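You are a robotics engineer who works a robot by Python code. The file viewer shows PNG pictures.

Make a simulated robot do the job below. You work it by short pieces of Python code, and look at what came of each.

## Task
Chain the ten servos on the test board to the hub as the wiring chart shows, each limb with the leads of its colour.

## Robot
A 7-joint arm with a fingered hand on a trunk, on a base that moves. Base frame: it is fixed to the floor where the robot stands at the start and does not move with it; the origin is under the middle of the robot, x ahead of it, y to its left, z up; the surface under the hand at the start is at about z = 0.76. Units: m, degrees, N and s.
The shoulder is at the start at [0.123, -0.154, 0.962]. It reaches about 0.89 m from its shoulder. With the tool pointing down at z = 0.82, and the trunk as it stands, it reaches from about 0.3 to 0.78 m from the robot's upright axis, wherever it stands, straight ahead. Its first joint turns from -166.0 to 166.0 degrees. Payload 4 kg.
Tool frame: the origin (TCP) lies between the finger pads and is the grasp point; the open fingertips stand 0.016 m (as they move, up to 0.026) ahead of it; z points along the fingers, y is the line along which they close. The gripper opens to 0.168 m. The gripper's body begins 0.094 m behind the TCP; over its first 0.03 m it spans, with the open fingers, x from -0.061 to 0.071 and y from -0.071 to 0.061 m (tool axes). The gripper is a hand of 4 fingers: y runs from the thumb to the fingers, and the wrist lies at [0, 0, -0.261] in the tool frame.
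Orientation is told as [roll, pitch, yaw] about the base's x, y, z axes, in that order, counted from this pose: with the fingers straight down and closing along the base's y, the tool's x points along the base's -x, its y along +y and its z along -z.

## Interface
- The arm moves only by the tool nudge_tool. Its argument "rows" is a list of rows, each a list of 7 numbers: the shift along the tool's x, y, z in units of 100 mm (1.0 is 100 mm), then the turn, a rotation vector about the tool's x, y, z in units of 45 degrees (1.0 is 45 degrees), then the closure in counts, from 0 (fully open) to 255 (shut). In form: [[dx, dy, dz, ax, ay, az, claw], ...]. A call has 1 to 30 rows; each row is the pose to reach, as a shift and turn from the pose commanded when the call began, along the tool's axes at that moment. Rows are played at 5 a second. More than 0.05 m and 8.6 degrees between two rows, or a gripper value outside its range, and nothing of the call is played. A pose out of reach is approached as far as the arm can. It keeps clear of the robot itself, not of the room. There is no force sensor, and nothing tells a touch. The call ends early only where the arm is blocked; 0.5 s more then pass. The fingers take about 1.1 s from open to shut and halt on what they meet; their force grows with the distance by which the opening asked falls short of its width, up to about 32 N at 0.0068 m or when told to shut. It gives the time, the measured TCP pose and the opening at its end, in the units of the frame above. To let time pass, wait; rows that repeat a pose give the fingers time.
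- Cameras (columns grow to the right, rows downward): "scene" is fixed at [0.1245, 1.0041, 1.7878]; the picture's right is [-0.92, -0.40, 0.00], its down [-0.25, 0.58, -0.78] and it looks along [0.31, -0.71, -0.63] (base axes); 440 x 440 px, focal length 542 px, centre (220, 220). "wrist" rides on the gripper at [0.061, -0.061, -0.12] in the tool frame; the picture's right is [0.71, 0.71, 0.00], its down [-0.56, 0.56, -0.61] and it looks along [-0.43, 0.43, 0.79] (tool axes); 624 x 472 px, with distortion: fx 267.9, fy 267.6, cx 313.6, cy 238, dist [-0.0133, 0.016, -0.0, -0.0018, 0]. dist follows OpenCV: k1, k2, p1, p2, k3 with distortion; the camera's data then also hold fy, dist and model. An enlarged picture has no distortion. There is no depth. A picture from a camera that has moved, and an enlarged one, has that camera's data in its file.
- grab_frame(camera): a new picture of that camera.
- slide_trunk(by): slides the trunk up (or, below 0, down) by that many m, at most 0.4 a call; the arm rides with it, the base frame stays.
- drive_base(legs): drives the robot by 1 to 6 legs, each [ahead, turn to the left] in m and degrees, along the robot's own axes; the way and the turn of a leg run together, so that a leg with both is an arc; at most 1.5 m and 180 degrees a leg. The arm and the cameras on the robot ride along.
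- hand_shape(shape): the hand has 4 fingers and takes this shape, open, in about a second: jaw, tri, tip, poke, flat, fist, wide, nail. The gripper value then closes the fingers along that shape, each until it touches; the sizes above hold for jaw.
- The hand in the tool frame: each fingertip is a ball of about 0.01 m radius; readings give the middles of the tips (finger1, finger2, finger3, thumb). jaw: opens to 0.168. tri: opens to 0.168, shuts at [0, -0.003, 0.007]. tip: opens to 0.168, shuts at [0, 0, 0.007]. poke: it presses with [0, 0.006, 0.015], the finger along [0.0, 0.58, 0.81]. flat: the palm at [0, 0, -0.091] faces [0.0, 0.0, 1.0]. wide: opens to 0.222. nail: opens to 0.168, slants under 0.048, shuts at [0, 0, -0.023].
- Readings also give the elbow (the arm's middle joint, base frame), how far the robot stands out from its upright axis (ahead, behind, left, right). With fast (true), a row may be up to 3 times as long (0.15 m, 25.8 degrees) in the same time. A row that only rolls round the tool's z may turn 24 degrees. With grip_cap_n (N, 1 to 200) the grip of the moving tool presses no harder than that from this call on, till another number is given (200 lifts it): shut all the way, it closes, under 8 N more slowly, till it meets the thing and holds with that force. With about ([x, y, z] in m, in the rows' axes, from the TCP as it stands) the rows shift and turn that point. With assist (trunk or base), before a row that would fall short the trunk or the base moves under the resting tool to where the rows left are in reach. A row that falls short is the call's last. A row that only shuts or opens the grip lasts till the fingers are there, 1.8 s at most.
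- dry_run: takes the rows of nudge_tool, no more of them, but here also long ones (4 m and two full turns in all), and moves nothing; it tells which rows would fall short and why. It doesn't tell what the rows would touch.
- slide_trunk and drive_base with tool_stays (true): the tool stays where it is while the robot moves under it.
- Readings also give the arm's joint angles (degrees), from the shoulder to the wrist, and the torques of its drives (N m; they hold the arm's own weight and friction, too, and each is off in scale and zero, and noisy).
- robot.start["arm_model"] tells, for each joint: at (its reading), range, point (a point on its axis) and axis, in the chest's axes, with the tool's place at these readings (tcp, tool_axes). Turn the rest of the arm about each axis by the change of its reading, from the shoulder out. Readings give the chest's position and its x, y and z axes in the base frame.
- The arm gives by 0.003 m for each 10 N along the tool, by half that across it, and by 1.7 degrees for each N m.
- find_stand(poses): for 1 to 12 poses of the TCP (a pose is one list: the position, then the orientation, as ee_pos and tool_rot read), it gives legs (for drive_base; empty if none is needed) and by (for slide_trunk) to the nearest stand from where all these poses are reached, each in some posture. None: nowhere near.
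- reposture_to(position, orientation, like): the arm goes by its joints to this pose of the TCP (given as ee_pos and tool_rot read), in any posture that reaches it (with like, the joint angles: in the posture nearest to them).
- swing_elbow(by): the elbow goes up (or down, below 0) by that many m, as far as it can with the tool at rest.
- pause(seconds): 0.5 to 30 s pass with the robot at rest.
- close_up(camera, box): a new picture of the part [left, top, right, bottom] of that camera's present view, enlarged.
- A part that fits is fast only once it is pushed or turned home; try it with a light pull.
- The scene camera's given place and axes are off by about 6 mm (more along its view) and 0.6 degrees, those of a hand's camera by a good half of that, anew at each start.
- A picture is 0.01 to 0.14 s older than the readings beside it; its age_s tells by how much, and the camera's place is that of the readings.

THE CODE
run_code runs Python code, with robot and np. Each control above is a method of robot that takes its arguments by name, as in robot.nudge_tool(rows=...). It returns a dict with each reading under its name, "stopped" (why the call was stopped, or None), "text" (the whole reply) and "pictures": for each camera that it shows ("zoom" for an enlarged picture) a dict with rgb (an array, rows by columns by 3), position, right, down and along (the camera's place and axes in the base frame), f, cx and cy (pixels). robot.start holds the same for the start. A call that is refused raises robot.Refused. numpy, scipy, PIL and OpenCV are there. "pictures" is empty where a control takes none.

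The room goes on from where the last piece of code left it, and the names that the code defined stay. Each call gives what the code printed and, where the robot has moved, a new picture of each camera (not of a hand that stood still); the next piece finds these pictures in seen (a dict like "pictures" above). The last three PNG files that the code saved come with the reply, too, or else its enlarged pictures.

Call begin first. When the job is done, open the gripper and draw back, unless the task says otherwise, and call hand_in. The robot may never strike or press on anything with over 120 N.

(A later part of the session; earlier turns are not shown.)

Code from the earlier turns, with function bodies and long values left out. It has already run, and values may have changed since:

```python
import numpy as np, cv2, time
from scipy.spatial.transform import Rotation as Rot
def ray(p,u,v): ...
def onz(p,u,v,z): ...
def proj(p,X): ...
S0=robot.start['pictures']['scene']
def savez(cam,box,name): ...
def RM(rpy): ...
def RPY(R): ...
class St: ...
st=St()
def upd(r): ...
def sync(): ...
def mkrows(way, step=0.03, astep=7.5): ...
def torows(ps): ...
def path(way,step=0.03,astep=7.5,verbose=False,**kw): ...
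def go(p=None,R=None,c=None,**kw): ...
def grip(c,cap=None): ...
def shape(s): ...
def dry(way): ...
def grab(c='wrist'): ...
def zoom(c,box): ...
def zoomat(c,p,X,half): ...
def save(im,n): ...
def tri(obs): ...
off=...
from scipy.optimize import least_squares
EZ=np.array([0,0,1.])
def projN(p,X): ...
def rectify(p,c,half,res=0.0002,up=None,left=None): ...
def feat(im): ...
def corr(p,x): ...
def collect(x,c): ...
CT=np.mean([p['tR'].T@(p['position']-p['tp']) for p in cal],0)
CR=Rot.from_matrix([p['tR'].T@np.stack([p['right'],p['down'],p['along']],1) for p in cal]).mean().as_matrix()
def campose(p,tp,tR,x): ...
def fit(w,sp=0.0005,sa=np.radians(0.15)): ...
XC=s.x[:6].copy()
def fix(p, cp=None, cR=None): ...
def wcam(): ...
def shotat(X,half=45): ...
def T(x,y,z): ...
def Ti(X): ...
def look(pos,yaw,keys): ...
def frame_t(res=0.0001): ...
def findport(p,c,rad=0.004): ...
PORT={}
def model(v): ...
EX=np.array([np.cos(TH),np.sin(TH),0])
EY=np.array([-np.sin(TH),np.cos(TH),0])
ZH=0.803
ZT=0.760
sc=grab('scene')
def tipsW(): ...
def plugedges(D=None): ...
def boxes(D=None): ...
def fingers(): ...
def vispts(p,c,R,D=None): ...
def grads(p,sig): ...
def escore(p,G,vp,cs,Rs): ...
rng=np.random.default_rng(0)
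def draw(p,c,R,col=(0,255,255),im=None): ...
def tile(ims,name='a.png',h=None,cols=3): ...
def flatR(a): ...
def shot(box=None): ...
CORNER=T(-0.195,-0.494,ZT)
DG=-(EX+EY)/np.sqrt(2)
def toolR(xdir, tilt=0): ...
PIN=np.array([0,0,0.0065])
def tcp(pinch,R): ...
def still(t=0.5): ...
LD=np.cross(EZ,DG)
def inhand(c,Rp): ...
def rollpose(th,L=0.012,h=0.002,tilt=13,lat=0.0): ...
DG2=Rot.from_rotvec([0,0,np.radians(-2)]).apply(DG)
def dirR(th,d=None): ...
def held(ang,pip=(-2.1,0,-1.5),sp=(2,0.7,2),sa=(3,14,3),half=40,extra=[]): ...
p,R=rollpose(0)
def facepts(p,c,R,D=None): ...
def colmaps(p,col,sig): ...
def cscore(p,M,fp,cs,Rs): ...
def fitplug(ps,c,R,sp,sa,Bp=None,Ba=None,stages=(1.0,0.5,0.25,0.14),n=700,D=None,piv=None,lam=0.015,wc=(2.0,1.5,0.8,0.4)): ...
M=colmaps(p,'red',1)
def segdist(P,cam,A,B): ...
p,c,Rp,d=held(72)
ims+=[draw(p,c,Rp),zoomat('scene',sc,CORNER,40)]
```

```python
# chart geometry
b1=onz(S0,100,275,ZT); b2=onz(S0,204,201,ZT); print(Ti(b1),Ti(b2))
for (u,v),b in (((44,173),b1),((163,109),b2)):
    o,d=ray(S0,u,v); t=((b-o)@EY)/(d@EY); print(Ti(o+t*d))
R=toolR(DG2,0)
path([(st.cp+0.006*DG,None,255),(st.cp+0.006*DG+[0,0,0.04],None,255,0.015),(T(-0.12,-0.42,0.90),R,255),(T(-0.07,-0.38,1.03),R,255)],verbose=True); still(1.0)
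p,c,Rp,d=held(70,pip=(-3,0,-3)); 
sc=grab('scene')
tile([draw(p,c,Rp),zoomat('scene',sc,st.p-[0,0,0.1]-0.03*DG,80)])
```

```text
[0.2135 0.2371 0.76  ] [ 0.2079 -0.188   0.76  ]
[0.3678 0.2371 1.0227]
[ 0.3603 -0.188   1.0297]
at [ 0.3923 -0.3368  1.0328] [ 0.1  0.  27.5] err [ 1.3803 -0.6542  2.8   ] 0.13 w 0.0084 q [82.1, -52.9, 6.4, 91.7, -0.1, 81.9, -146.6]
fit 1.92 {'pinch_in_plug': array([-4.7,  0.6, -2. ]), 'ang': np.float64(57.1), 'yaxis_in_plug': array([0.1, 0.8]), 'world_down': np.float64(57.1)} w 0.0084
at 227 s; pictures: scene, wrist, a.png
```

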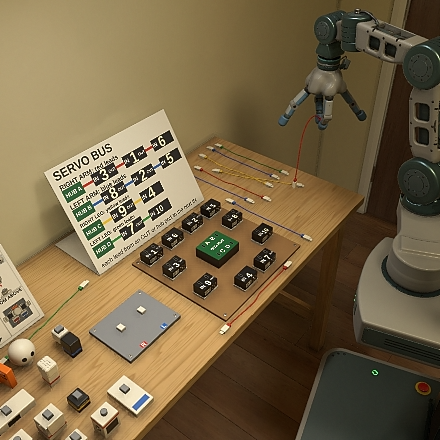

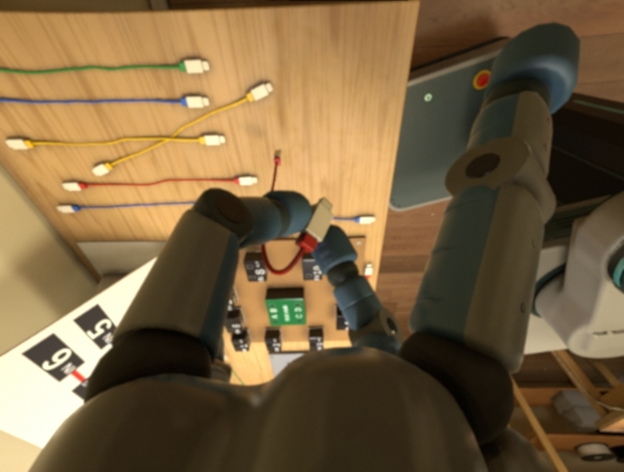

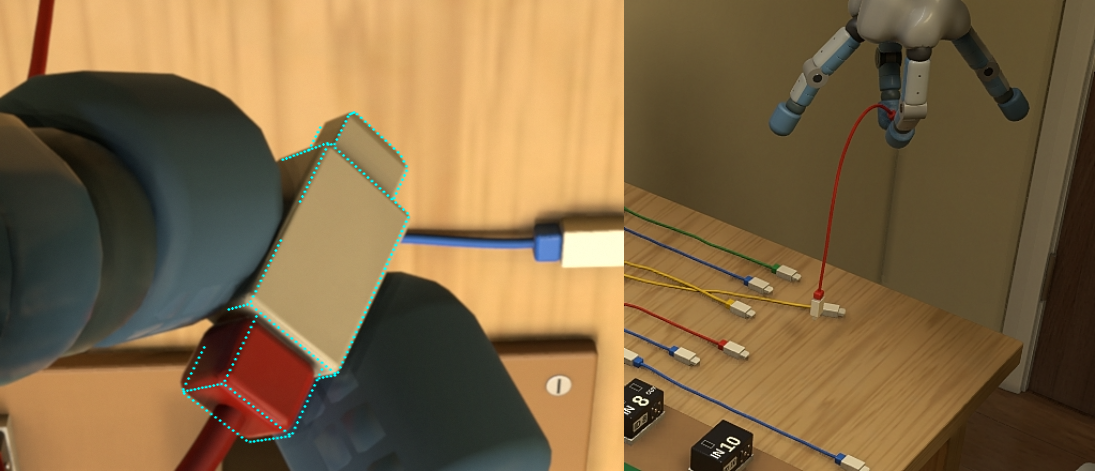

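```python
grip(255,cap=10); still(1.0); print(st.r['time'],st.tips.ravel())
p,c,Rp,d=held(57,pip=(-4.5,0,-2),sa=(2,6,2),sp=(1.5,0.5,1.5)); ims=[draw(p,c,Rp)]
still(4.0); print(st.r['time'],st.tips.ravel())
p,c,Rp,d=held(57,pip=(-4.5,0,-2),sa=(2,6,2),sp=(1.5,0.5,1.5)); ims+=[draw(p,c,Rp)]
tile(ims)
```

```text
228.7 [ 0.1106 -0.0005 -0.0009 -0.0008  0.0114  0.0064 -0.0984  0.0003  0.0056 -0.0004 -0.0106  0.0062]
fit 1.93 {'pinch_in_plug': array([-4.8,  0.8, -3.2]), 'ang': np.float64(57.2), 'yaxis_in_plug': array([-1.2,  1.6]), 'world_down': np.float64(57.2)} w 0.0082
232.7 [ 0.1106 -0.0005 -0.0009 -0.0008  0.0114  0.0064 -0.0969 -0.0006  0.0053 -0.0004 -0.0106  0.0062]
fit 1.96 {'pinch_in_plug': array([-4.9,  0.7, -3. ]), 'ang': np.float64(57.1), 'yaxis_in_plug': array([-1. ,  1.3]), 'world_down': np.float64(57.1)} w 0.0081
at 233 s; pictures: scene, wrist, a.png
```

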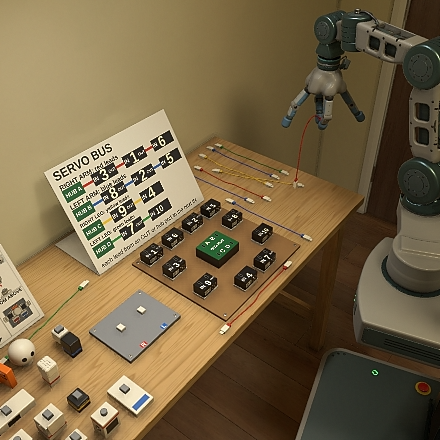

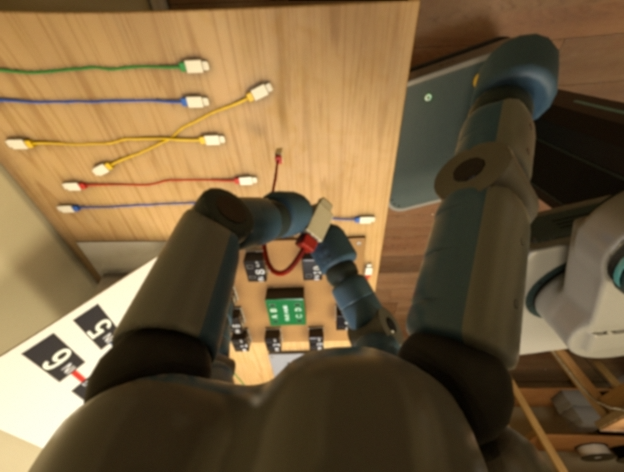

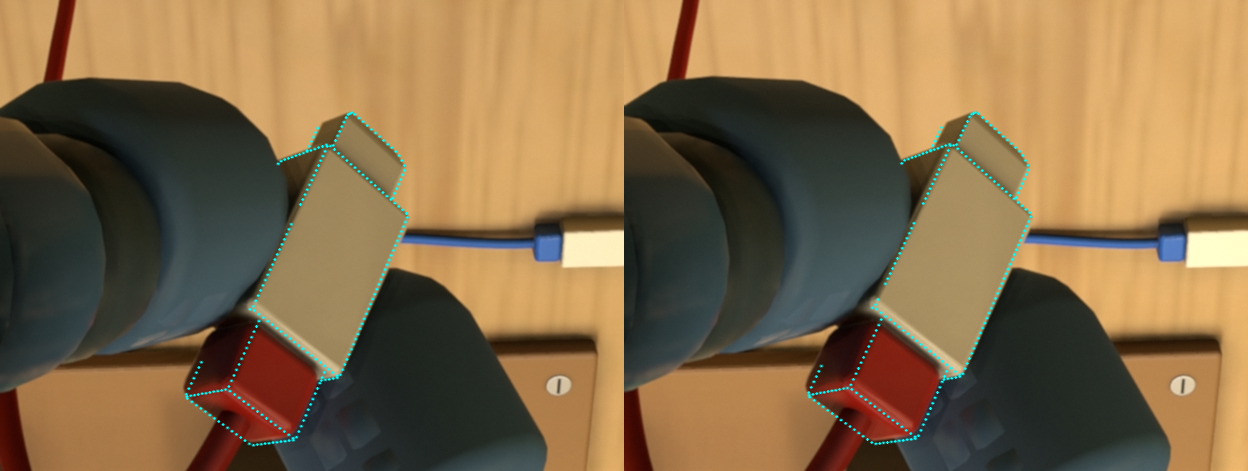

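```python
RL=toolR(-EY); RR=toolR(EY)
path([(T(0.05,0.0,1.04),toolR(-EY-0.5*EX),255),(T(0.11,0.20,1.04),RL,255),(T(0.115,0.20,0.985),RL,255,0.012)],step=0.02,verbose=True); still(1.0)
path([(T(0.12,0.15,0.93),RL,255),(T(0.123,0.095,0.85),RL,255)],step=0.012,verbose=True); still()
p,c,Rp,d=held(57,pip=(-4.8,0,-3),sa=(2,6,2),sp=(1.5,0.5,1.5)); ims=[draw(p,c,Rp)]
sc=grab('scene')
tile(ims+[zoomat('scene',sc,T(0.12,0.16,0.82),60)])
```

```text
STOP/short: None [-0.0094 -0.0157 -0.0018] 2.1844173445616297
time: 239.1
ee_pos: [0.6991, 0.1434, 1.0382]
tool_rot: [0.0, -0.2, 70.0]
grip_width: 0.0085
shape: tip
fingertips: [[0.1106, -0.0005, -0.0009], [0.0005, 0.0123, 0.0049], [-0.0969, -0.0006, 0.0053], [0.0002, -0.0124, 0.006]]
joint angles: [-13.2, 0.7, 56.8, 10.2, 0.3, 112.9, -147.8]
joint torques: [0.98, 1.57, -15.3, -6.78, -0.18, -0.04, -0.11]
elbow: [0.4564, 0.0902, 1.1544]
out of reach, approached as far as the arm can: row 30 (row 30: the arm can't take that pose from this posture; short by 0.017 m and 2.0 degrees)
joints allow a turn about the tool's z of: [320.0, -20.0]
trunk travel left (down, up): [-0.526, 0.064]
robot x, y, heading: [0.0049, 0.0026, 0.2]
stands out: [0.763, 0.255, 0.267, 0.267]
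chest position: [0.0005, -0.0008, 1.0401]
chest axes: [[1.0, -0.0002, -0.0002], [0.0002, 1.0, -0.0002], [0.0002, 0.0002, 1.0]]
Traceback (most recent call last):
  File "code32", line 3, in <module>
    path([(T(0.05,0.0,1.04),toolR(-EY-0.5*EX),255),(T(0.11,0.20,1.04),RL,255),(T(0.115,0.20,0.985),RL,255,0.012)],step=0.02,verbose=True); still(1.0)
    ~~~~^^^^^^^^^^^^^^^^^^^^^^^^^^^^^^^^^^^^^^^^^^^^^^^^^^^^^^^^^^^^^^^^^^^^^^^^^^^^^^^^^^^^^^^^^^^^^^^^^^^^^^^^^^^^^^^^^^^^^^^^^^^^^^^^^
  File "code6", line 35, in path
    raise RuntimeError('stopped')
RuntimeError: stopped
at 239 s; pictures: scene, wrist
```

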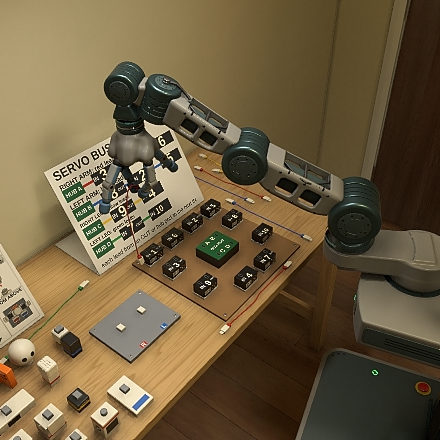

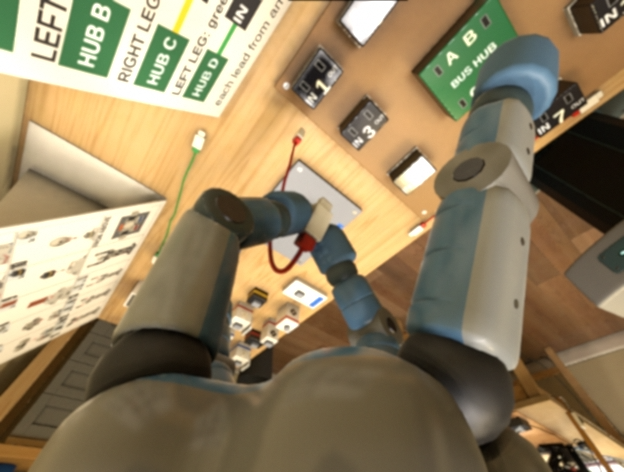

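```python
path([(T(0.105,0.19,0.985),RL,255,0.015)],verbose=True); still(1.0)
path([(T(0.12,0.15,0.93),RL,255),(T(0.123,0.095,0.85),RL,255)],step=0.012,verbose=True); still()
p,c,Rp,d=held(57,pip=(-4.8,0,-3),sa=(2,6,2),sp=(1.5,0.5,1.5)); ims=[draw(p,c,Rp)]
sc=grab('scene')
tile(ims+[zoomat('scene',sc,T(0.12,0.16,0.82),60)])
```

```text
at [0.7117 0.1674 0.9861] [ 0.1  0.1 74.7] err [0.611  0.5382 1.1   ] 0.18 w 0.0085 q [-12.5, -2.5, 51.1, 32.1, 0.0, 96.8, -149.7]
at [0.7017 0.071  0.851 ] [ 0.   0.  74.7] err [-1.4985  0.5059  1.    ] 0.11 w 0.0085 q [37.0, -51.0, 73.4, 16.6, -34.3, 90.0, -116.4]
fit 1.42 {'pinch_in_plug': array([-4.6,  0.1, -1.8]), 'ang': np.float64(57.2), 'yaxis_in_plug': array([1.2, 2. ]), 'world_down': np.float64(57.2)} w 0.0085
at 248 s; pictures: scene, wrist, a.png
```

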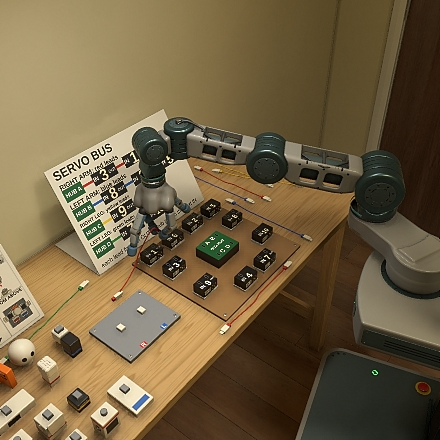

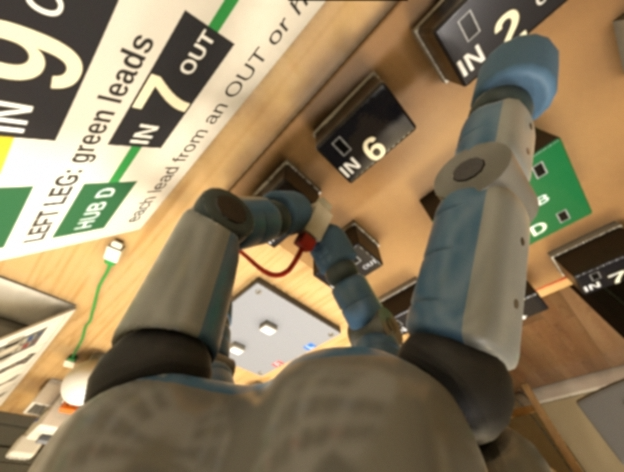

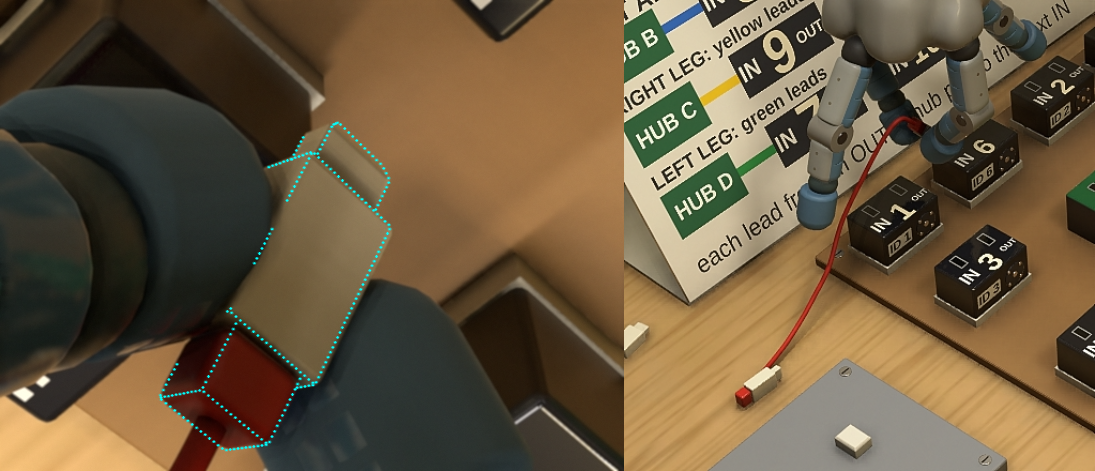

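```python
X=onz(sc,117,295,0.765); print(Ti(X))
tile([zoomat('scene',sc,X+[0,0,0.01],20),zoomat('scene',sc,T(0.12,0.1,0.83),30)])
print(st.r['text'])
```

```text
[0.1205 0.2612 0.765 ]
time: 248.0
ee_pos: [0.7018, 0.0707, 0.8507]
tool_rot: [0.1, 0.0, 74.7]
grip_width: 0.0085
shape: tip
fingertips: [[0.1106, -0.0005, -0.0009], [0.0005, 0.0123, 0.0049], [-0.0969, -0.0006, 0.0053], [0.0002, -0.0124, 0.006]]
joint angles: [37.0, -50.9, 73.4, 16.6, -34.3, 90.0, -116.5]
joint torques: [1.02, 0.98, -16.12, -7.73, -0.06, 0.0, -0.14]
elbow: [0.4455, -0.038, 1.0748]
trunk travel left (down, up): [-0.52, 0.07]
robot x, y, heading: [0.0049, 0.0026, 0.2]
stands out: [0.766, 0.255, 0.267, 0.267]
chest position: [0.0007, -0.0001, 1.0353]
chest axes: [[1.0, 0.0, -0.0001], [0.0, 1.0, 0.0], [0.0001, 0.0, 1.0]]
at 248 s; pictures: a.png
```

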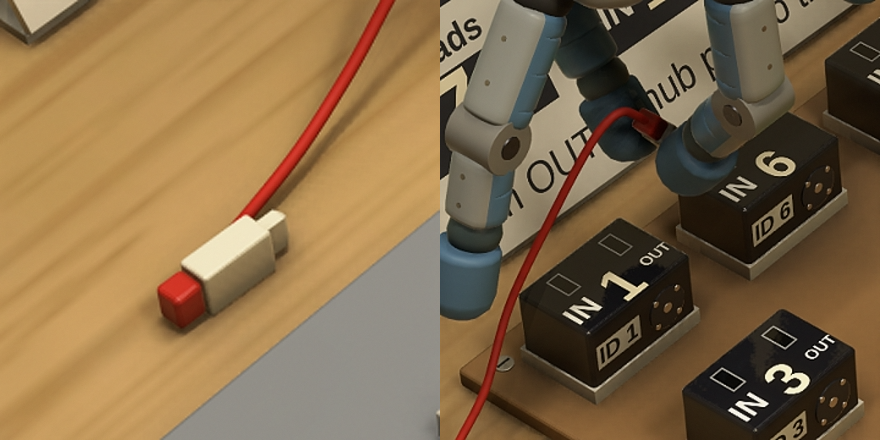

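```python
def est():
    # best estimate of the TCP pose
    if np.linalg.norm(st.p-st.cp)<0.003: return 0.5*(st.p+st.cp), st.R@Rot.from_rotvec(0.5*Rot.from_matrix(st.R.T@st.cR).as_rotvec()).as_matrix()
    return st.p,st.R
def totool(p,c,Rp): return p['tR'].T@(c-p['tp']), p['tR'].T@Rp
def wallpush(ct,Rt,wallpt,R,final=90,over=0.0):
    # ct,Rt: plug pose in the tool frame; wallpt: point on the wall's top edge
    N=ct+Rt@np.array([0.0155,0,0.0023]); v=N-PIN; ang=np.degrees(np.arctan2(Rt[2,0],Rt[0,0]))
    xd=R[:,0].copy(); xd[2]=0; xd/=np.linalg.norm(xd)
    def P(a,back=0,up=0):
        vv=Rot.from_rotvec([0,-np.radians(a-ang),0]).apply(v)
        return wallpt+[0,0,-0.0025+up]-back*xd-R@(PIN+vv)
    way=[(P(ang,0.003,0.012),R,255,0.01),(P(ang,0.003),R,255,0.004),(P(ang),R,255,0.002)]
    n=max(2,int(abs(final-ang)/6))
    way+=[(P(a),R,255) for a in np.linspace(ang,final,n+1)[1:]]
    path(way,verbose=True); return P
ct,Rt=totool(p,c,Rp); print(ct,Rt)
Pf=wallpush(ct,Rt,T(0.1235,0.0685,ZH),RL,88); still()
p,c,Rp,d=held(85,pip=(-4.8,0,-2),sa=(2,7,2),sp=(1.5,0.5,1.5)); ims=[draw(p,c,Rp)]; print(Ti(c+0.017*Rp[:,0]))
tile(ims+[zoomat('scene',sc,T(0.12,0.07,0.81),25)])
```

```text
[0.0042 0.0003 0.0085] [[ 0.541   0.0398  0.8401]
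 [ 0.0224 -0.9992  0.0329]
 [ 0.8407  0.001  -0.5414]]
at [0.6992 0.0505 0.8277] [ 0.1 -0.1 74.6] err [0.4629 0.6204 1.3874] 0.14 w 0.0078 q [41.3, -53.8, 78.4, 11.6, -36.9, 89.9, -115.3]
fit 1.81 {'pinch_in_plug': array([-5.6, -0.5, -2.2]), 'ang': np.float64(86.4), 'yaxis_in_plug': array([-1.9,  0.1]), 'world_down': np.float64(85.8)} w 0.0078
[0.1244 0.0705 0.7985]
at 251 s; pictures: scene, wrist, a.png
```

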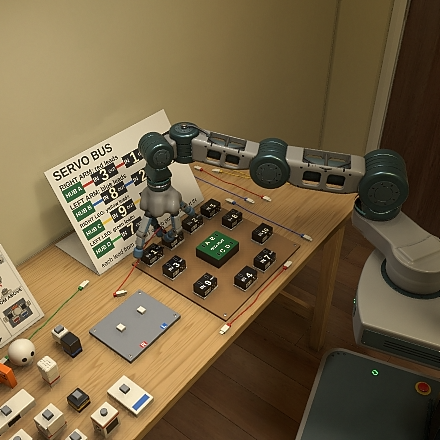

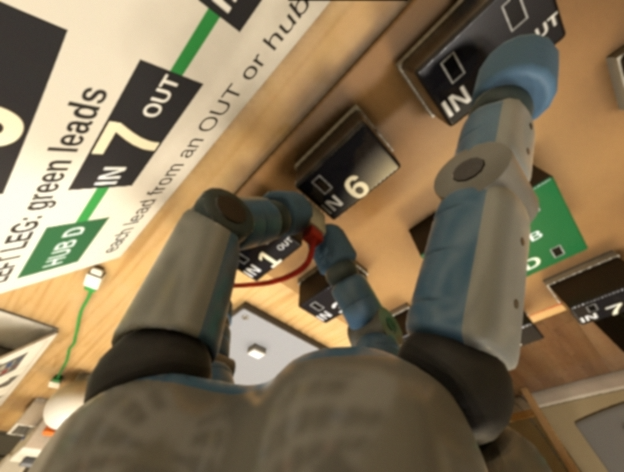

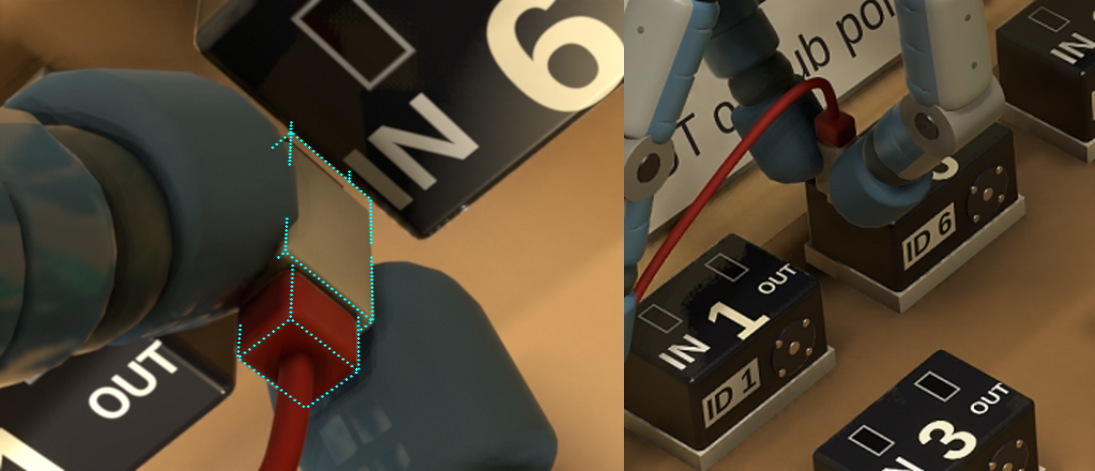

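```python
ct,Rt=totool(p,c,Rp)
def plugR(xd):
    a=-EZ; t=np.array(xd,float); w=np.cross(t,a); return np.stack([a,w,t],1)
def over(port,h,ct,Rt,xd,dx=0,dy=0):
    R=plugR(xd)@Rt.T; c=PORT[port]+[0,0,h+0.017]+dx*EX+dy*EY; return c-R@ct,R
path([(st.cp+0.002*EY,None,255),(st.cp+0.002*EY+[0,0,0.012],None,255,0.006)])
pp,R=over('6i',0.005,ct,Rt,-EY); print(RPY(R)); go(pp,R,255,step=0.006,astep=3,verbose=True); still()
obsS=[]
for k in ['3i','3o','9i','9o','4i','7i','7o','10i','8i','8o','A','B','C','D','1i','1o']:
    z=zoomat('scene',sc,PORT[k],20); X,m=findport(z,PORT[k],0.022) if len(obsS)==0 else findport(z,PORT[k]+off,0.007)
    if len(obsS)==0: off=X-PORT[k]
    print(k,np.round((X-PORT[k])*1000,1),round(m,2))
    if m>0.55: obsS.append((z,k,proj(z,X)))
def resS(x): return np.concatenate([(proj(corr(z,x),PORT[k])-uv)/z['f']*1600/0.3 for z,k,uv in obsS]+[x[:3]/0.007,x[3:]/0.01])
sS=least_squares(resS,np.zeros(6),x_scale=0.001,loss='soft_l1'); XS=sS.x; print(XS*1000,np.round(sS.fun*0.3,2))
sc=corr(grab('scene'),XS)
def szoom(X,half=20):
    z=corr(zoomat('scene',sc,X,half),XS); z['occ']=fingers(); return z
z=szoom(PORT['6i']+[0,0,0.015],16)
p,c,Rp,d=held(86,pip=(-5.5,0,-2),sa=(2,4,2),sp=(1.5,0.5,1.5),extra=[z]); print((Ti(c+0.017*Rp[:,0])-Ti(PORT['6i']))*1000)
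tile([draw(p,c,Rp),draw(z,c,Rp)])
```

```text
[ 1.9373 -3.6955 74.548 ]
at [0.7022 0.0314 0.8392] [ 1.9 -3.7 74.7] err [-0.1072 -0.5328  2.318 ] 0.15 w 0.0078 q [40.2, -48.2, 70.8, 24.6, -39.4, 83.5, -117.6]
3i [  9.8 -16.7   0. ] 0.93
3o [ 10.1 -17.4   0. ] 0.93
9i [  8.4 -17.6   0. ] 0.93
9o [  8.7 -18.4   0. ] 0.92
4i [  8.  -20.3   0. ] 0.92
7i [  8.8 -22.9   0. ] 0.92
7o [  9.1 -23.7   0. ] 0.92
10i [ 11.3 -24.4   0. ] 0.5
8i [ 12.8 -23.9   0. ] 0.91
8o [ 13.1 -24.8   0. ] 0.91
A [ 10.4 -19.9   0. ] 0.9
B [ 11.  -21.4   0. ] 0.89
C [  9.4 -20.2   0. ] 0.9
D [ 10.1 -21.9   0. ] 0.89
1i [ 11.1 -16.    0. ] 0.92
1o [ 11.6 -16.8   0. ] 0.92
[-1.1359  6.3983  5.577  -6.5073  2.2843 12.8881] [-0.05 -0.01 -0.04 -0.01  0.19  0.06  0.16  0.14  0.01 -0.06  0.01  0.12  0.07  0.14  0.2   0.06  0.18  0.08 -0.28 -0.11 -0.21 -0.16 -0.42 -0.23 -0.3  -0.17
  0.09  0.03  0.15  0.07 -0.05  0.27  0.24 -0.2   0.07  0.39]
fit 1.35 {'pinch_in_plug': array([-5.3, -1.2, -2. ]), 'ang': np.float64(78.2), 'yaxis_in_plug': array([ 2.5, -0.7]), 'world_down': np.float64(80.8)} w 0.0078
[-1.1686 -3.2718  8.4186]
at 254 s; pictures: scene, wrist, a.png
```

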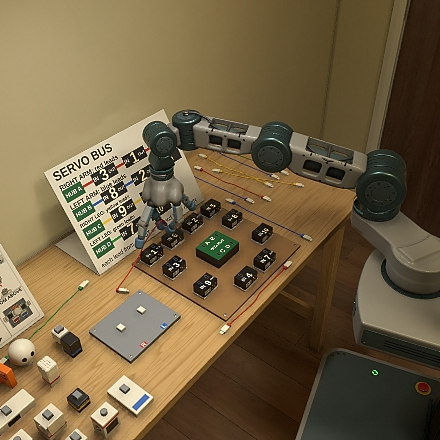

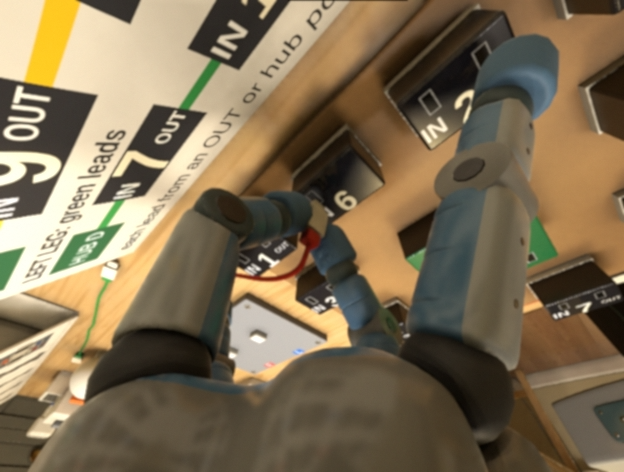

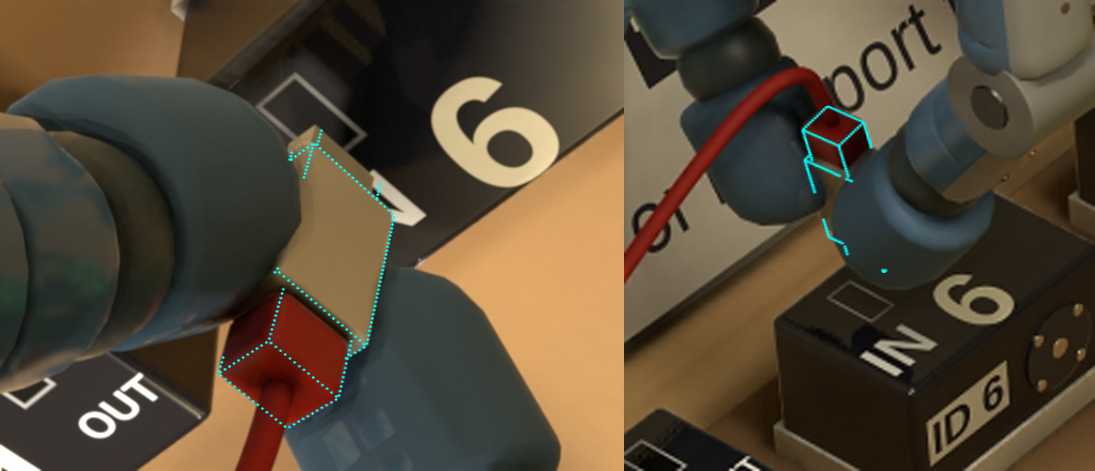

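```python
def fix(p,cp=None,cR=None):
    Rc=np.stack([p['right'],p['down'],p['along']],1); R1=Rot.from_matrix(Rc@CR.T).as_matrix(); Rs=[R1,p['tR']]
    ok=cp is not None and np.linalg.norm(cp-p['tp'])<0.0013 and Rot.from_matrix(cR.T@R1).magnitude()<0.006
    if ok: Rs.append(cR)
    R=Rot.from_matrix(Rs).mean().as_matrix(); t1=p['position']-R@CT
    t=(0.3*t1+0.4*p['tp']+0.3*cp) if ok else (0.4*t1+0.6*p['tp'])
    q=campose(p,t,R,XC); q['tp']=t; q['tR']=R; return q
def inhand(c,Rp,p=None):
    tp,tR=(st.p,st.R) if p is None else (p['tp'],p['tR'])
    m=st.tips[[1,3]].mean(0); pin=tp+tR@np.array([0,m[1]*0.5,PIN[2]]); A=tR.T@Rp
    return dict(pip=np.round(Rp.T@(pin-c)*1000,1),ang=round(float(np.degrees(np.arctan2(A[2,0],A[0,0]))),1),skew=np.round(np.degrees(A[1,[0,2]]),1),down=round(float(np.degrees(np.arcsin(-Rp[2,0]))),1))
def held(ang,pip=(-2.1,0,-1.5),sp=(2,0.7,2),sa=(3,14,3),half=40,extra=[]):
    t=np.radians(ang); pin=st.p+st.R@PIN
    p=shotat(pin+0.006*(st.R@[np.cos(t),0,np.sin(t)]),half); tp,tR=p['tp'],p['tR']; pin=tp+tR@(PIN+[0,0.5*st.tips[[1,3],1].mean(),0])
    a=tR@[np.cos(t),0,np.sin(t)]; w=-tR[:,1]; R0=np.stack([a,w,np.cross(a,w)],1); c0=pin-R0@np.array(pip)/1000
    c,Rp,s_,x=fitplug([p]+extra,c0,R0,sp,sa,Bp=R0,piv=np.array(pip)/1000,stages=(1.2,0.6,0.3,0.14))
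    d=inhand(c,Rp,p); print('fit',round(s_,2),round(st.cc,2),d,'w',st.w); st.ct,st.Rt=totool(p,c,Rp); st.d=d; return p,c,Rp,d
ct,Rt=totool(p,c,Rp)
Pf=wallpush(ct,Rt,T(0.1235,0.0685,ZH),RL,98); still()
p,c,Rp,d=held(95,pip=(-5.5,0,-2),sa=(2,6,2),sp=(1.5,0.5,1.5)); ims=[draw(p,c,Rp)]
path([(st.cp+0.005*EY,None,255,0.003),(st.cp+0.005*EY+[0,0,0.012],None,255,0.006)]); still()
z=szoom(st.p-[0,0,0.012],16)
p,c,Rp,d=held(88,pip=(-5.5,0,-2),sa=(2,5,2),sp=(1.5,0.5,1.5),extra=[z]); ims+=[draw(p,c,Rp),draw(z,c,Rp)]
tile(ims)
```

```text
at [0.6967 0.0479 0.8278] [ 0.1  0.1 74.6] err [-1.5711  0.8802  1.0775] 0.14 w 0.0077 q [41.5, -53.7, 78.3, 11.8, -37.6, 90.1, -114.9]
fit 1.9 0.8 {'pip': array([-4. ,  0. , -2.9]), 'ang': 78.8, 'skew': array([ 1.7, -0.6]), 'down': 78.5} w 0.0077
fit 1.46 0.74 {'pip': array([-3.4, -0.5, -3.4]), 'ang': 80.5, 'skew': array([ 0.7, -0.1]), 'down': 80.4} w 0.0077
at 259 s; pictures: scene, wrist, a.png
```

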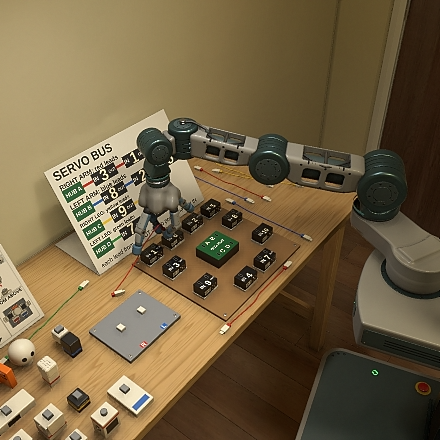

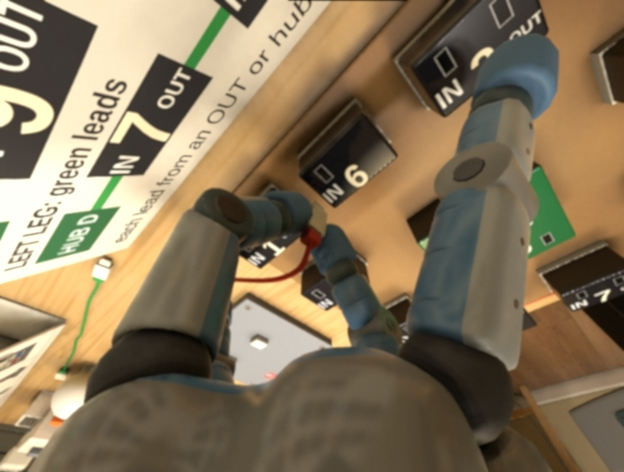

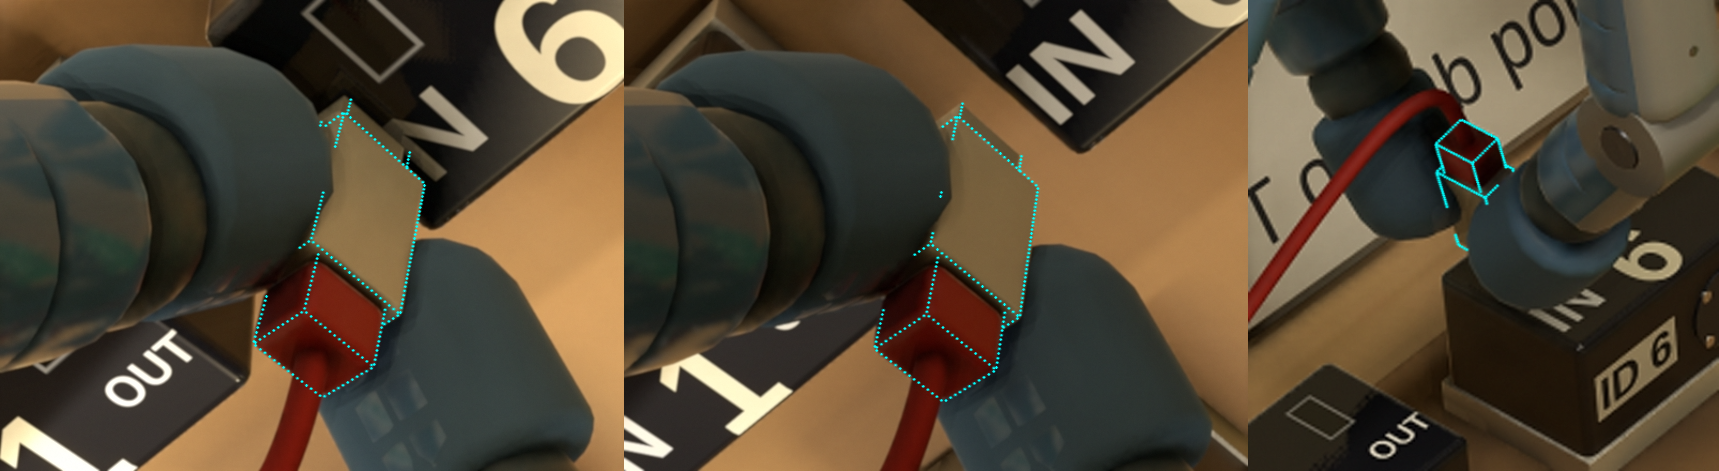

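```python
go(st.cp+[0,0,0.01],None,255,step=0.005,verbose=True)
r=robot.swing_elbow(by=0.1); upd(r); print(r['text'])
still(); print((st.p-st.cp)*1000)
for dv in ([0,0,-0.005],0.004*EY,-0.004*EY,[0,0,-0.005]):
    go(st.cp+dv,verbose=True); still(); print((st.p-st.cp)*1000)
```

```text
at [0.6989 0.0531 0.8486] [ 0.1  0.2 74.6] err [-0.6997  1.26   -0.1225] 0.22 w 0.0077 q [39.4, -51.8, 73.7, 16.3, -37.1, 90.1, -115.2]
time: 260.4
ee_pos: [0.699, 0.0529, 0.8484]
tool_rot: [0.1, 0.2, 74.6]
grip_width: 0.0077
shape: tip
fingertips: [[0.1106, -0.0005, -0.0009], [0.0009, 0.0125, 0.0065], [-0.0969, -0.0006, 0.0053], [0.0001, -0.0115, 0.0055]]
joint angles: [39.4, -51.7, 73.7, 16.4, -37.1, 90.1, -115.2]
joint torques: [0.81, 0.98, -15.92, -7.63, -0.07, 0.05, -0.18]
elbow: [0.4456, -0.0499, 1.0768]
out of reach, approached as far as the arm can: row 1
trunk travel left (down, up): [-0.52, 0.07]
robot x, y, heading: [0.0049, 0.0026, 0.2]
stands out: [0.764, 0.255, 0.267, 0.267]
chest position: [0.0007, -0.0001, 1.0353]
chest axes: [[1.0, 0.0, -0.0001], [0.0, 1.0, 0.0], [0.0001, 0.0, 1.0]]
[-0.5997  1.06   -0.3225]
at [0.6973 0.051  0.8458] [ 0.2  0.2 74.6] err [-2.2997 -0.84    2.0775] 0.28 w 0.0077 q [40.1, -52.4, 74.7, 15.5, -37.5, 90.1, -114.9]
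[-2.2997 -0.64    2.2775]
at [0.6988 0.0549 0.8441] [ 0.2  0.1 74.6] err [-1.8625 -0.7962  0.3775] 0.22 w 0.0077 q [39.0, -51.5, 74.7, 15.5, -37.0, 90.1, -115.1]
[-1.7625 -0.3962  0.2775]
at [0.6979 0.0517 0.8449] [ 0.1  0.1 74.6] err [-1.6997 -0.14    1.1775] 0.14 w 0.0077 q [39.8, -52.1, 74.8, 15.3, -37.5, 90.1, -114.9]
[-1.6997  0.16    1.0775]
at [0.6993 0.0509 0.8406] [ 0.   0.1 74.6] err [-0.2997 -0.94    1.8775] 0.1 w 0.0077 q [39.9, -52.2, 75.9, 14.2, -37.6, 90.1, -114.7]
[-0.2997 -0.94    1.8775]
at 266 s; pictures: scene, wrist
```

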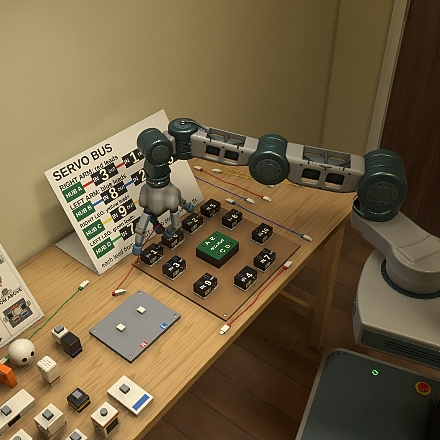

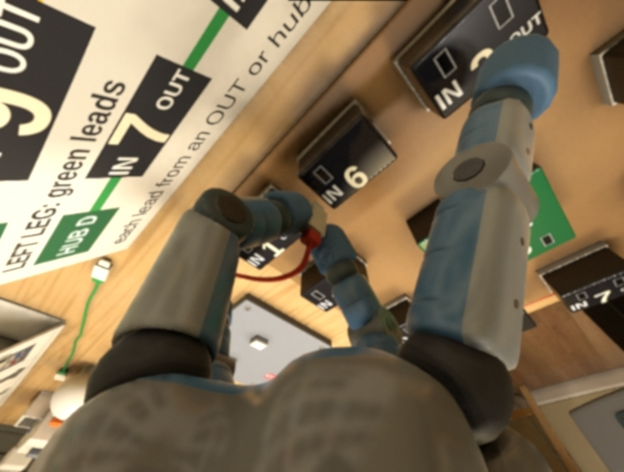

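```python
AM=robot.start['arm_model']; Q0=np.array(AM['at']); QR=np.array(AM['range'])
def fk(q,chest=None,allp=False):
    R=np.eye(3); t=np.zeros(3); pts=[]
    for i in range(7):
        ax_=np.array(AM['axis'][i]); p=np.array(AM['point'][i]); pts.append(R@p+t)
        Ri=Rot.from_rotvec(ax_/np.linalg.norm(ax_)*np.radians(q[i]-Q0[i])).as_matrix(); t=t+R@(p-Ri@p); R=R@Ri
    cp=np.array(st.r['chest position']); cA=np.array(st.r['chest axes']).T
    P=cp+cA@(R@np.array(AM['tcp'])+t); RR_=cA@R@np.array(AM['tool_axes']).T
    return (P,RR_,[cp+cA@x for x in pts]) if allp else (P,RR_)
def ik(p,R,q0,w=None):
    w=np.array([1,.01,.01,.01,1,.01,.01])*0.002 if w is None else np.array(w)
    def f(q):
        P,R_=fk(q); return np.r_[(P-p)*1000,np.degrees(Rot.from_matrix(R_.T@R).as_rotvec()),(q-q0)*w]
    s=least_squares(f,np.clip(q0,QR[:,0]+.1,QR[:,1]-.1),bounds=(QR[:,0],QR[:,1])); return s.x,np.abs(s.fun[:6]).max()
q=np.array(st.r['joint angles']); print(fk(q)[0]-st.p)
for j1 in (-10,5,20):
    q2,e=ik(st.cp,st.cR,np.array([j1,-20,45,55,0,70,-140.])); 
    dev=np.array([Ti(fk(q+(q2-q)*t)[0])-Ti(st.cp) for t in np.linspace(0,1,9)])
    print(q2,e,dev.min(0),dev.max(0))
```

```text
[-0.0002  0.0014 -0.0016]
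[  -9.9959    7.2201   43.3013   74.5457   -0.0187   62.1352 -161.7986] 1.5989637063751086e-07 [-0.0006  0.      0.    ] [0.0284 0.0268 0.005 ]
[   5.0021  -12.9759   43.8103   73.6474   -0.0177   62.5239 -156.6015] 1.446982313865658e-07 [-0.0006  0.      0.    ] [0.0162 0.026  0.0048]
[  19.9996  -32.6767   48.0179   66.1572   -0.0178   65.8062 -151.8974] 1.487104757281333e-07 [-0.0006  0.      0.    ] [0.0064 0.0232 0.0037]
at 266 s; pictures: none, as the robot has not moved
```

```python
def repost(p,R,like):
    r=robot.reposture_to(position=[float(x) for x in p],orientation=[float(x) for x in RPY(R)],like=[float(x) for x in like]); upd(r)
    st.cp=np.array(p,float); st.cR=R.copy(); print('repost',r['stopped'],(st.p-st.cp)*1000,r['joint angles'],r['time'])
go(st.cp+[0,0,0.025]-0.015*EX,RL,255,step=0.01)
q2,e=ik(st.cp,RL,np.array([12,-20,45,55,0,70,-140.])); repost(st.cp,RL,q2)
es=[]
for dv in ([0,0,-0.005],0.004*EY,0.01*EX,-0.004*EY,[0,0,-0.005],[0,0,0.005],0.005*EX,[0,0,-0.005],[0,0,-0.005]):
    go(st.cp+dv); still(); es.append((st.p-st.cp)*1000); print(np.round(es[-1],1),st.r['joint angles'])
print(np.mean(es,0),np.std(es,0))
z=szoom(st.p-[0,0,0.012],16)
p,c,Rp,d=held(80,pip=(-3.5,0,-3),sa=(2,4,2),sp=(1.5,0.5,1.5),extra=[z]); tile([draw(p,c,Rp),draw(z,c,Rp)])
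```

```text
repost None [-1.4389 -0.1258  0.8775] [12.6, -23.7, 40.3, 74.5, -0.2, 65.3, -153.3] 269.1
[-0.9 -0.4 -1.4] [12.7, -23.9, 40.8, 74.7, -0.1, 64.6, -153.3]
[ 1.3 -0.3 -0. ] [12.3, -23.7, 41.2, 74.0, -0.1, 64.9, -153.0]
[-0.5 -0.2  0.3] [11.8, -22.6, 43.0, 71.0, -0.1, 66.2, -153.7]
[-0.3 -1.2  1.1] [12.1, -22.5, 42.8, 71.1, -0.1, 66.2, -154.1]
[ 0.3  0.6 -1.2] [12.1, -22.6, 43.3, 71.4, -0.1, 65.4, -154.1]
[-0.6 -2.6 -0.1] [12.2, -22.5, 42.8, 71.3, -0.1, 66.1, -154.2]
[-1.3 -0.5 -0.7] [11.8, -21.9, 43.8, 69.5, -0.1, 66.8, -154.4]
[-0.6  0.5 -0.4] [11.8, -21.9, 44.2, 69.7, -0.1, 66.2, -154.4]
[ 0.8 -1.3 -0. ] [11.9, -22.0, 44.7, 70.0, -0.1, 65.4, -154.4]
[-0.2022 -0.6065 -0.2892] [0.7957 0.9227 0.7242]
fit 1.4 0.74 {'pip': array([-3.3, -0.6, -3.3]), 'ang': 80.5, 'skew': array([0.7, 0. ]), 'down': 80.4} w 0.0077
at 279 s; pictures: scene, wrist, a.png
```

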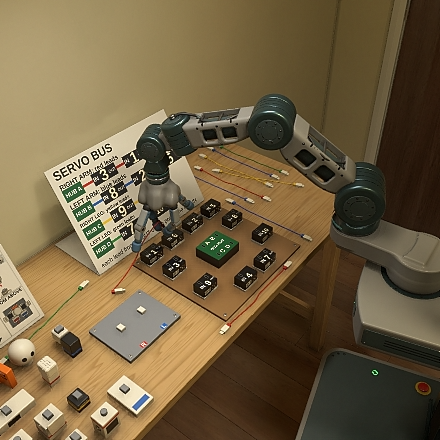

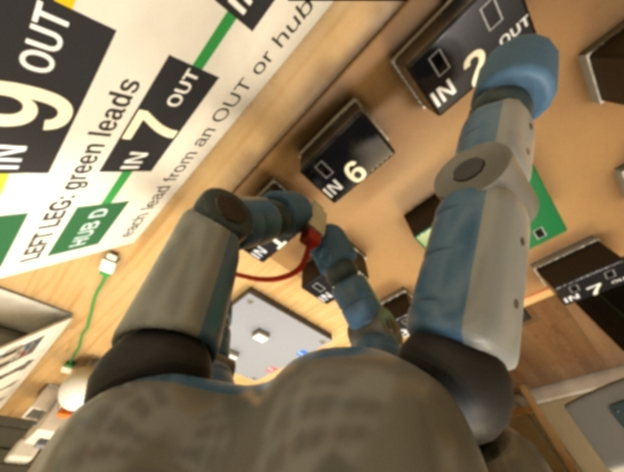

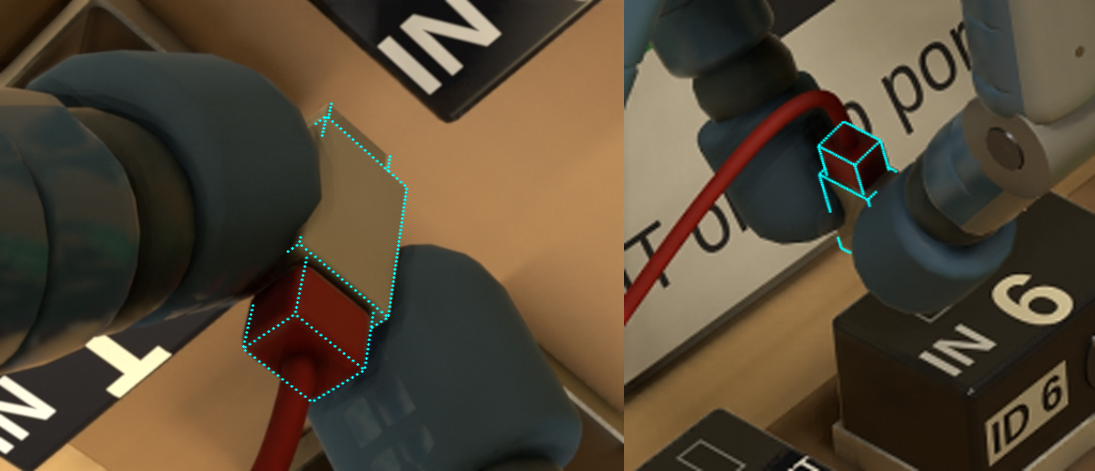

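```python
def wallpush(ct,Rt,wallpt,R,final=90,depth=0.0036):
    N=ct+Rt@np.array([0.0155,0,0.0023]); v=N-PIN; ang=np.degrees(np.arctan2(Rt[2,0],Rt[0,0]))
    xd=R[:,0].copy(); xd[2]=0; xd/=np.linalg.norm(xd)
    def P(a,back=0,up=0):
        vv=Rot.from_rotvec([0,-np.radians(a-ang),0]).apply(v)
        return wallpt+[0,0,-depth+up]-back*xd-R@(PIN+vv)
    way=[(P(ang,0.004,0.012),R,255,0.01),(P(ang,0.004),R,255,0.004),(None,None,255),(P(ang),R,255,0.002)]
    n=max(2,int(abs(final-ang)/6))
    way+=[(P(a),R,255) for a in np.linspace(ang,final,n+1)[1:]]
    path(way,verbose=True); return P
Pf=wallpush(st.ct,st.Rt,T(0.1235,0.0685,ZH),RL,97); still()
z=szoom(st.p-[0,0,0.012],16)
p,c,Rp,d=held(93,pip=(-3.5,0,-3),sa=(2,6,2),sp=(1.5,0.5,1.5),extra=[z]); ims=[draw(p,c,Rp),draw(z,c,Rp)]; print(Ti(c+0.017*Rp[:,0]))
path([(st.cp+0.005*EY,None,255,0.003),(st.cp+0.005*EY+[0,0,0.012],None,255,0.006)]); still()
z=szoom(st.p-[0,0,0.012],16)
p,c,Rp,d=held(88,pip=(-3.5,0,-3),sa=(2,5,2),sp=(1.5,0.5,1.5),extra=[z]); ims+=[draw(p,c,Rp),draw(z,c,Rp)]
tile(ims,cols=4,h=400)
```

```text
at [0.6966 0.0486 0.8261] [-0.  -0.1 74.7] err [-0.7714  0.6235  0.8071] 0.15 w 0.0077 q [12.7, -22.7, 45.9, 72.6, -0.3, 61.5, -154.4]
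fit 1.65 0.65 {'pip': array([-2.8, -1. , -3.2]), 'ang': 95.6, 'skew': array([-0.1, -0.8]), 'down': 84.3} w 0.0077
[0.1239 0.0711 0.7993]
fit 1.3 0.63 {'pip': array([-3.1, -0.8, -3.3]), 'ang': 84.6, 'skew': array([ 1.1, -0.2]), 'down': 84.5} w 0.0077
at 284 s; pictures: scene, wrist, a.png
```

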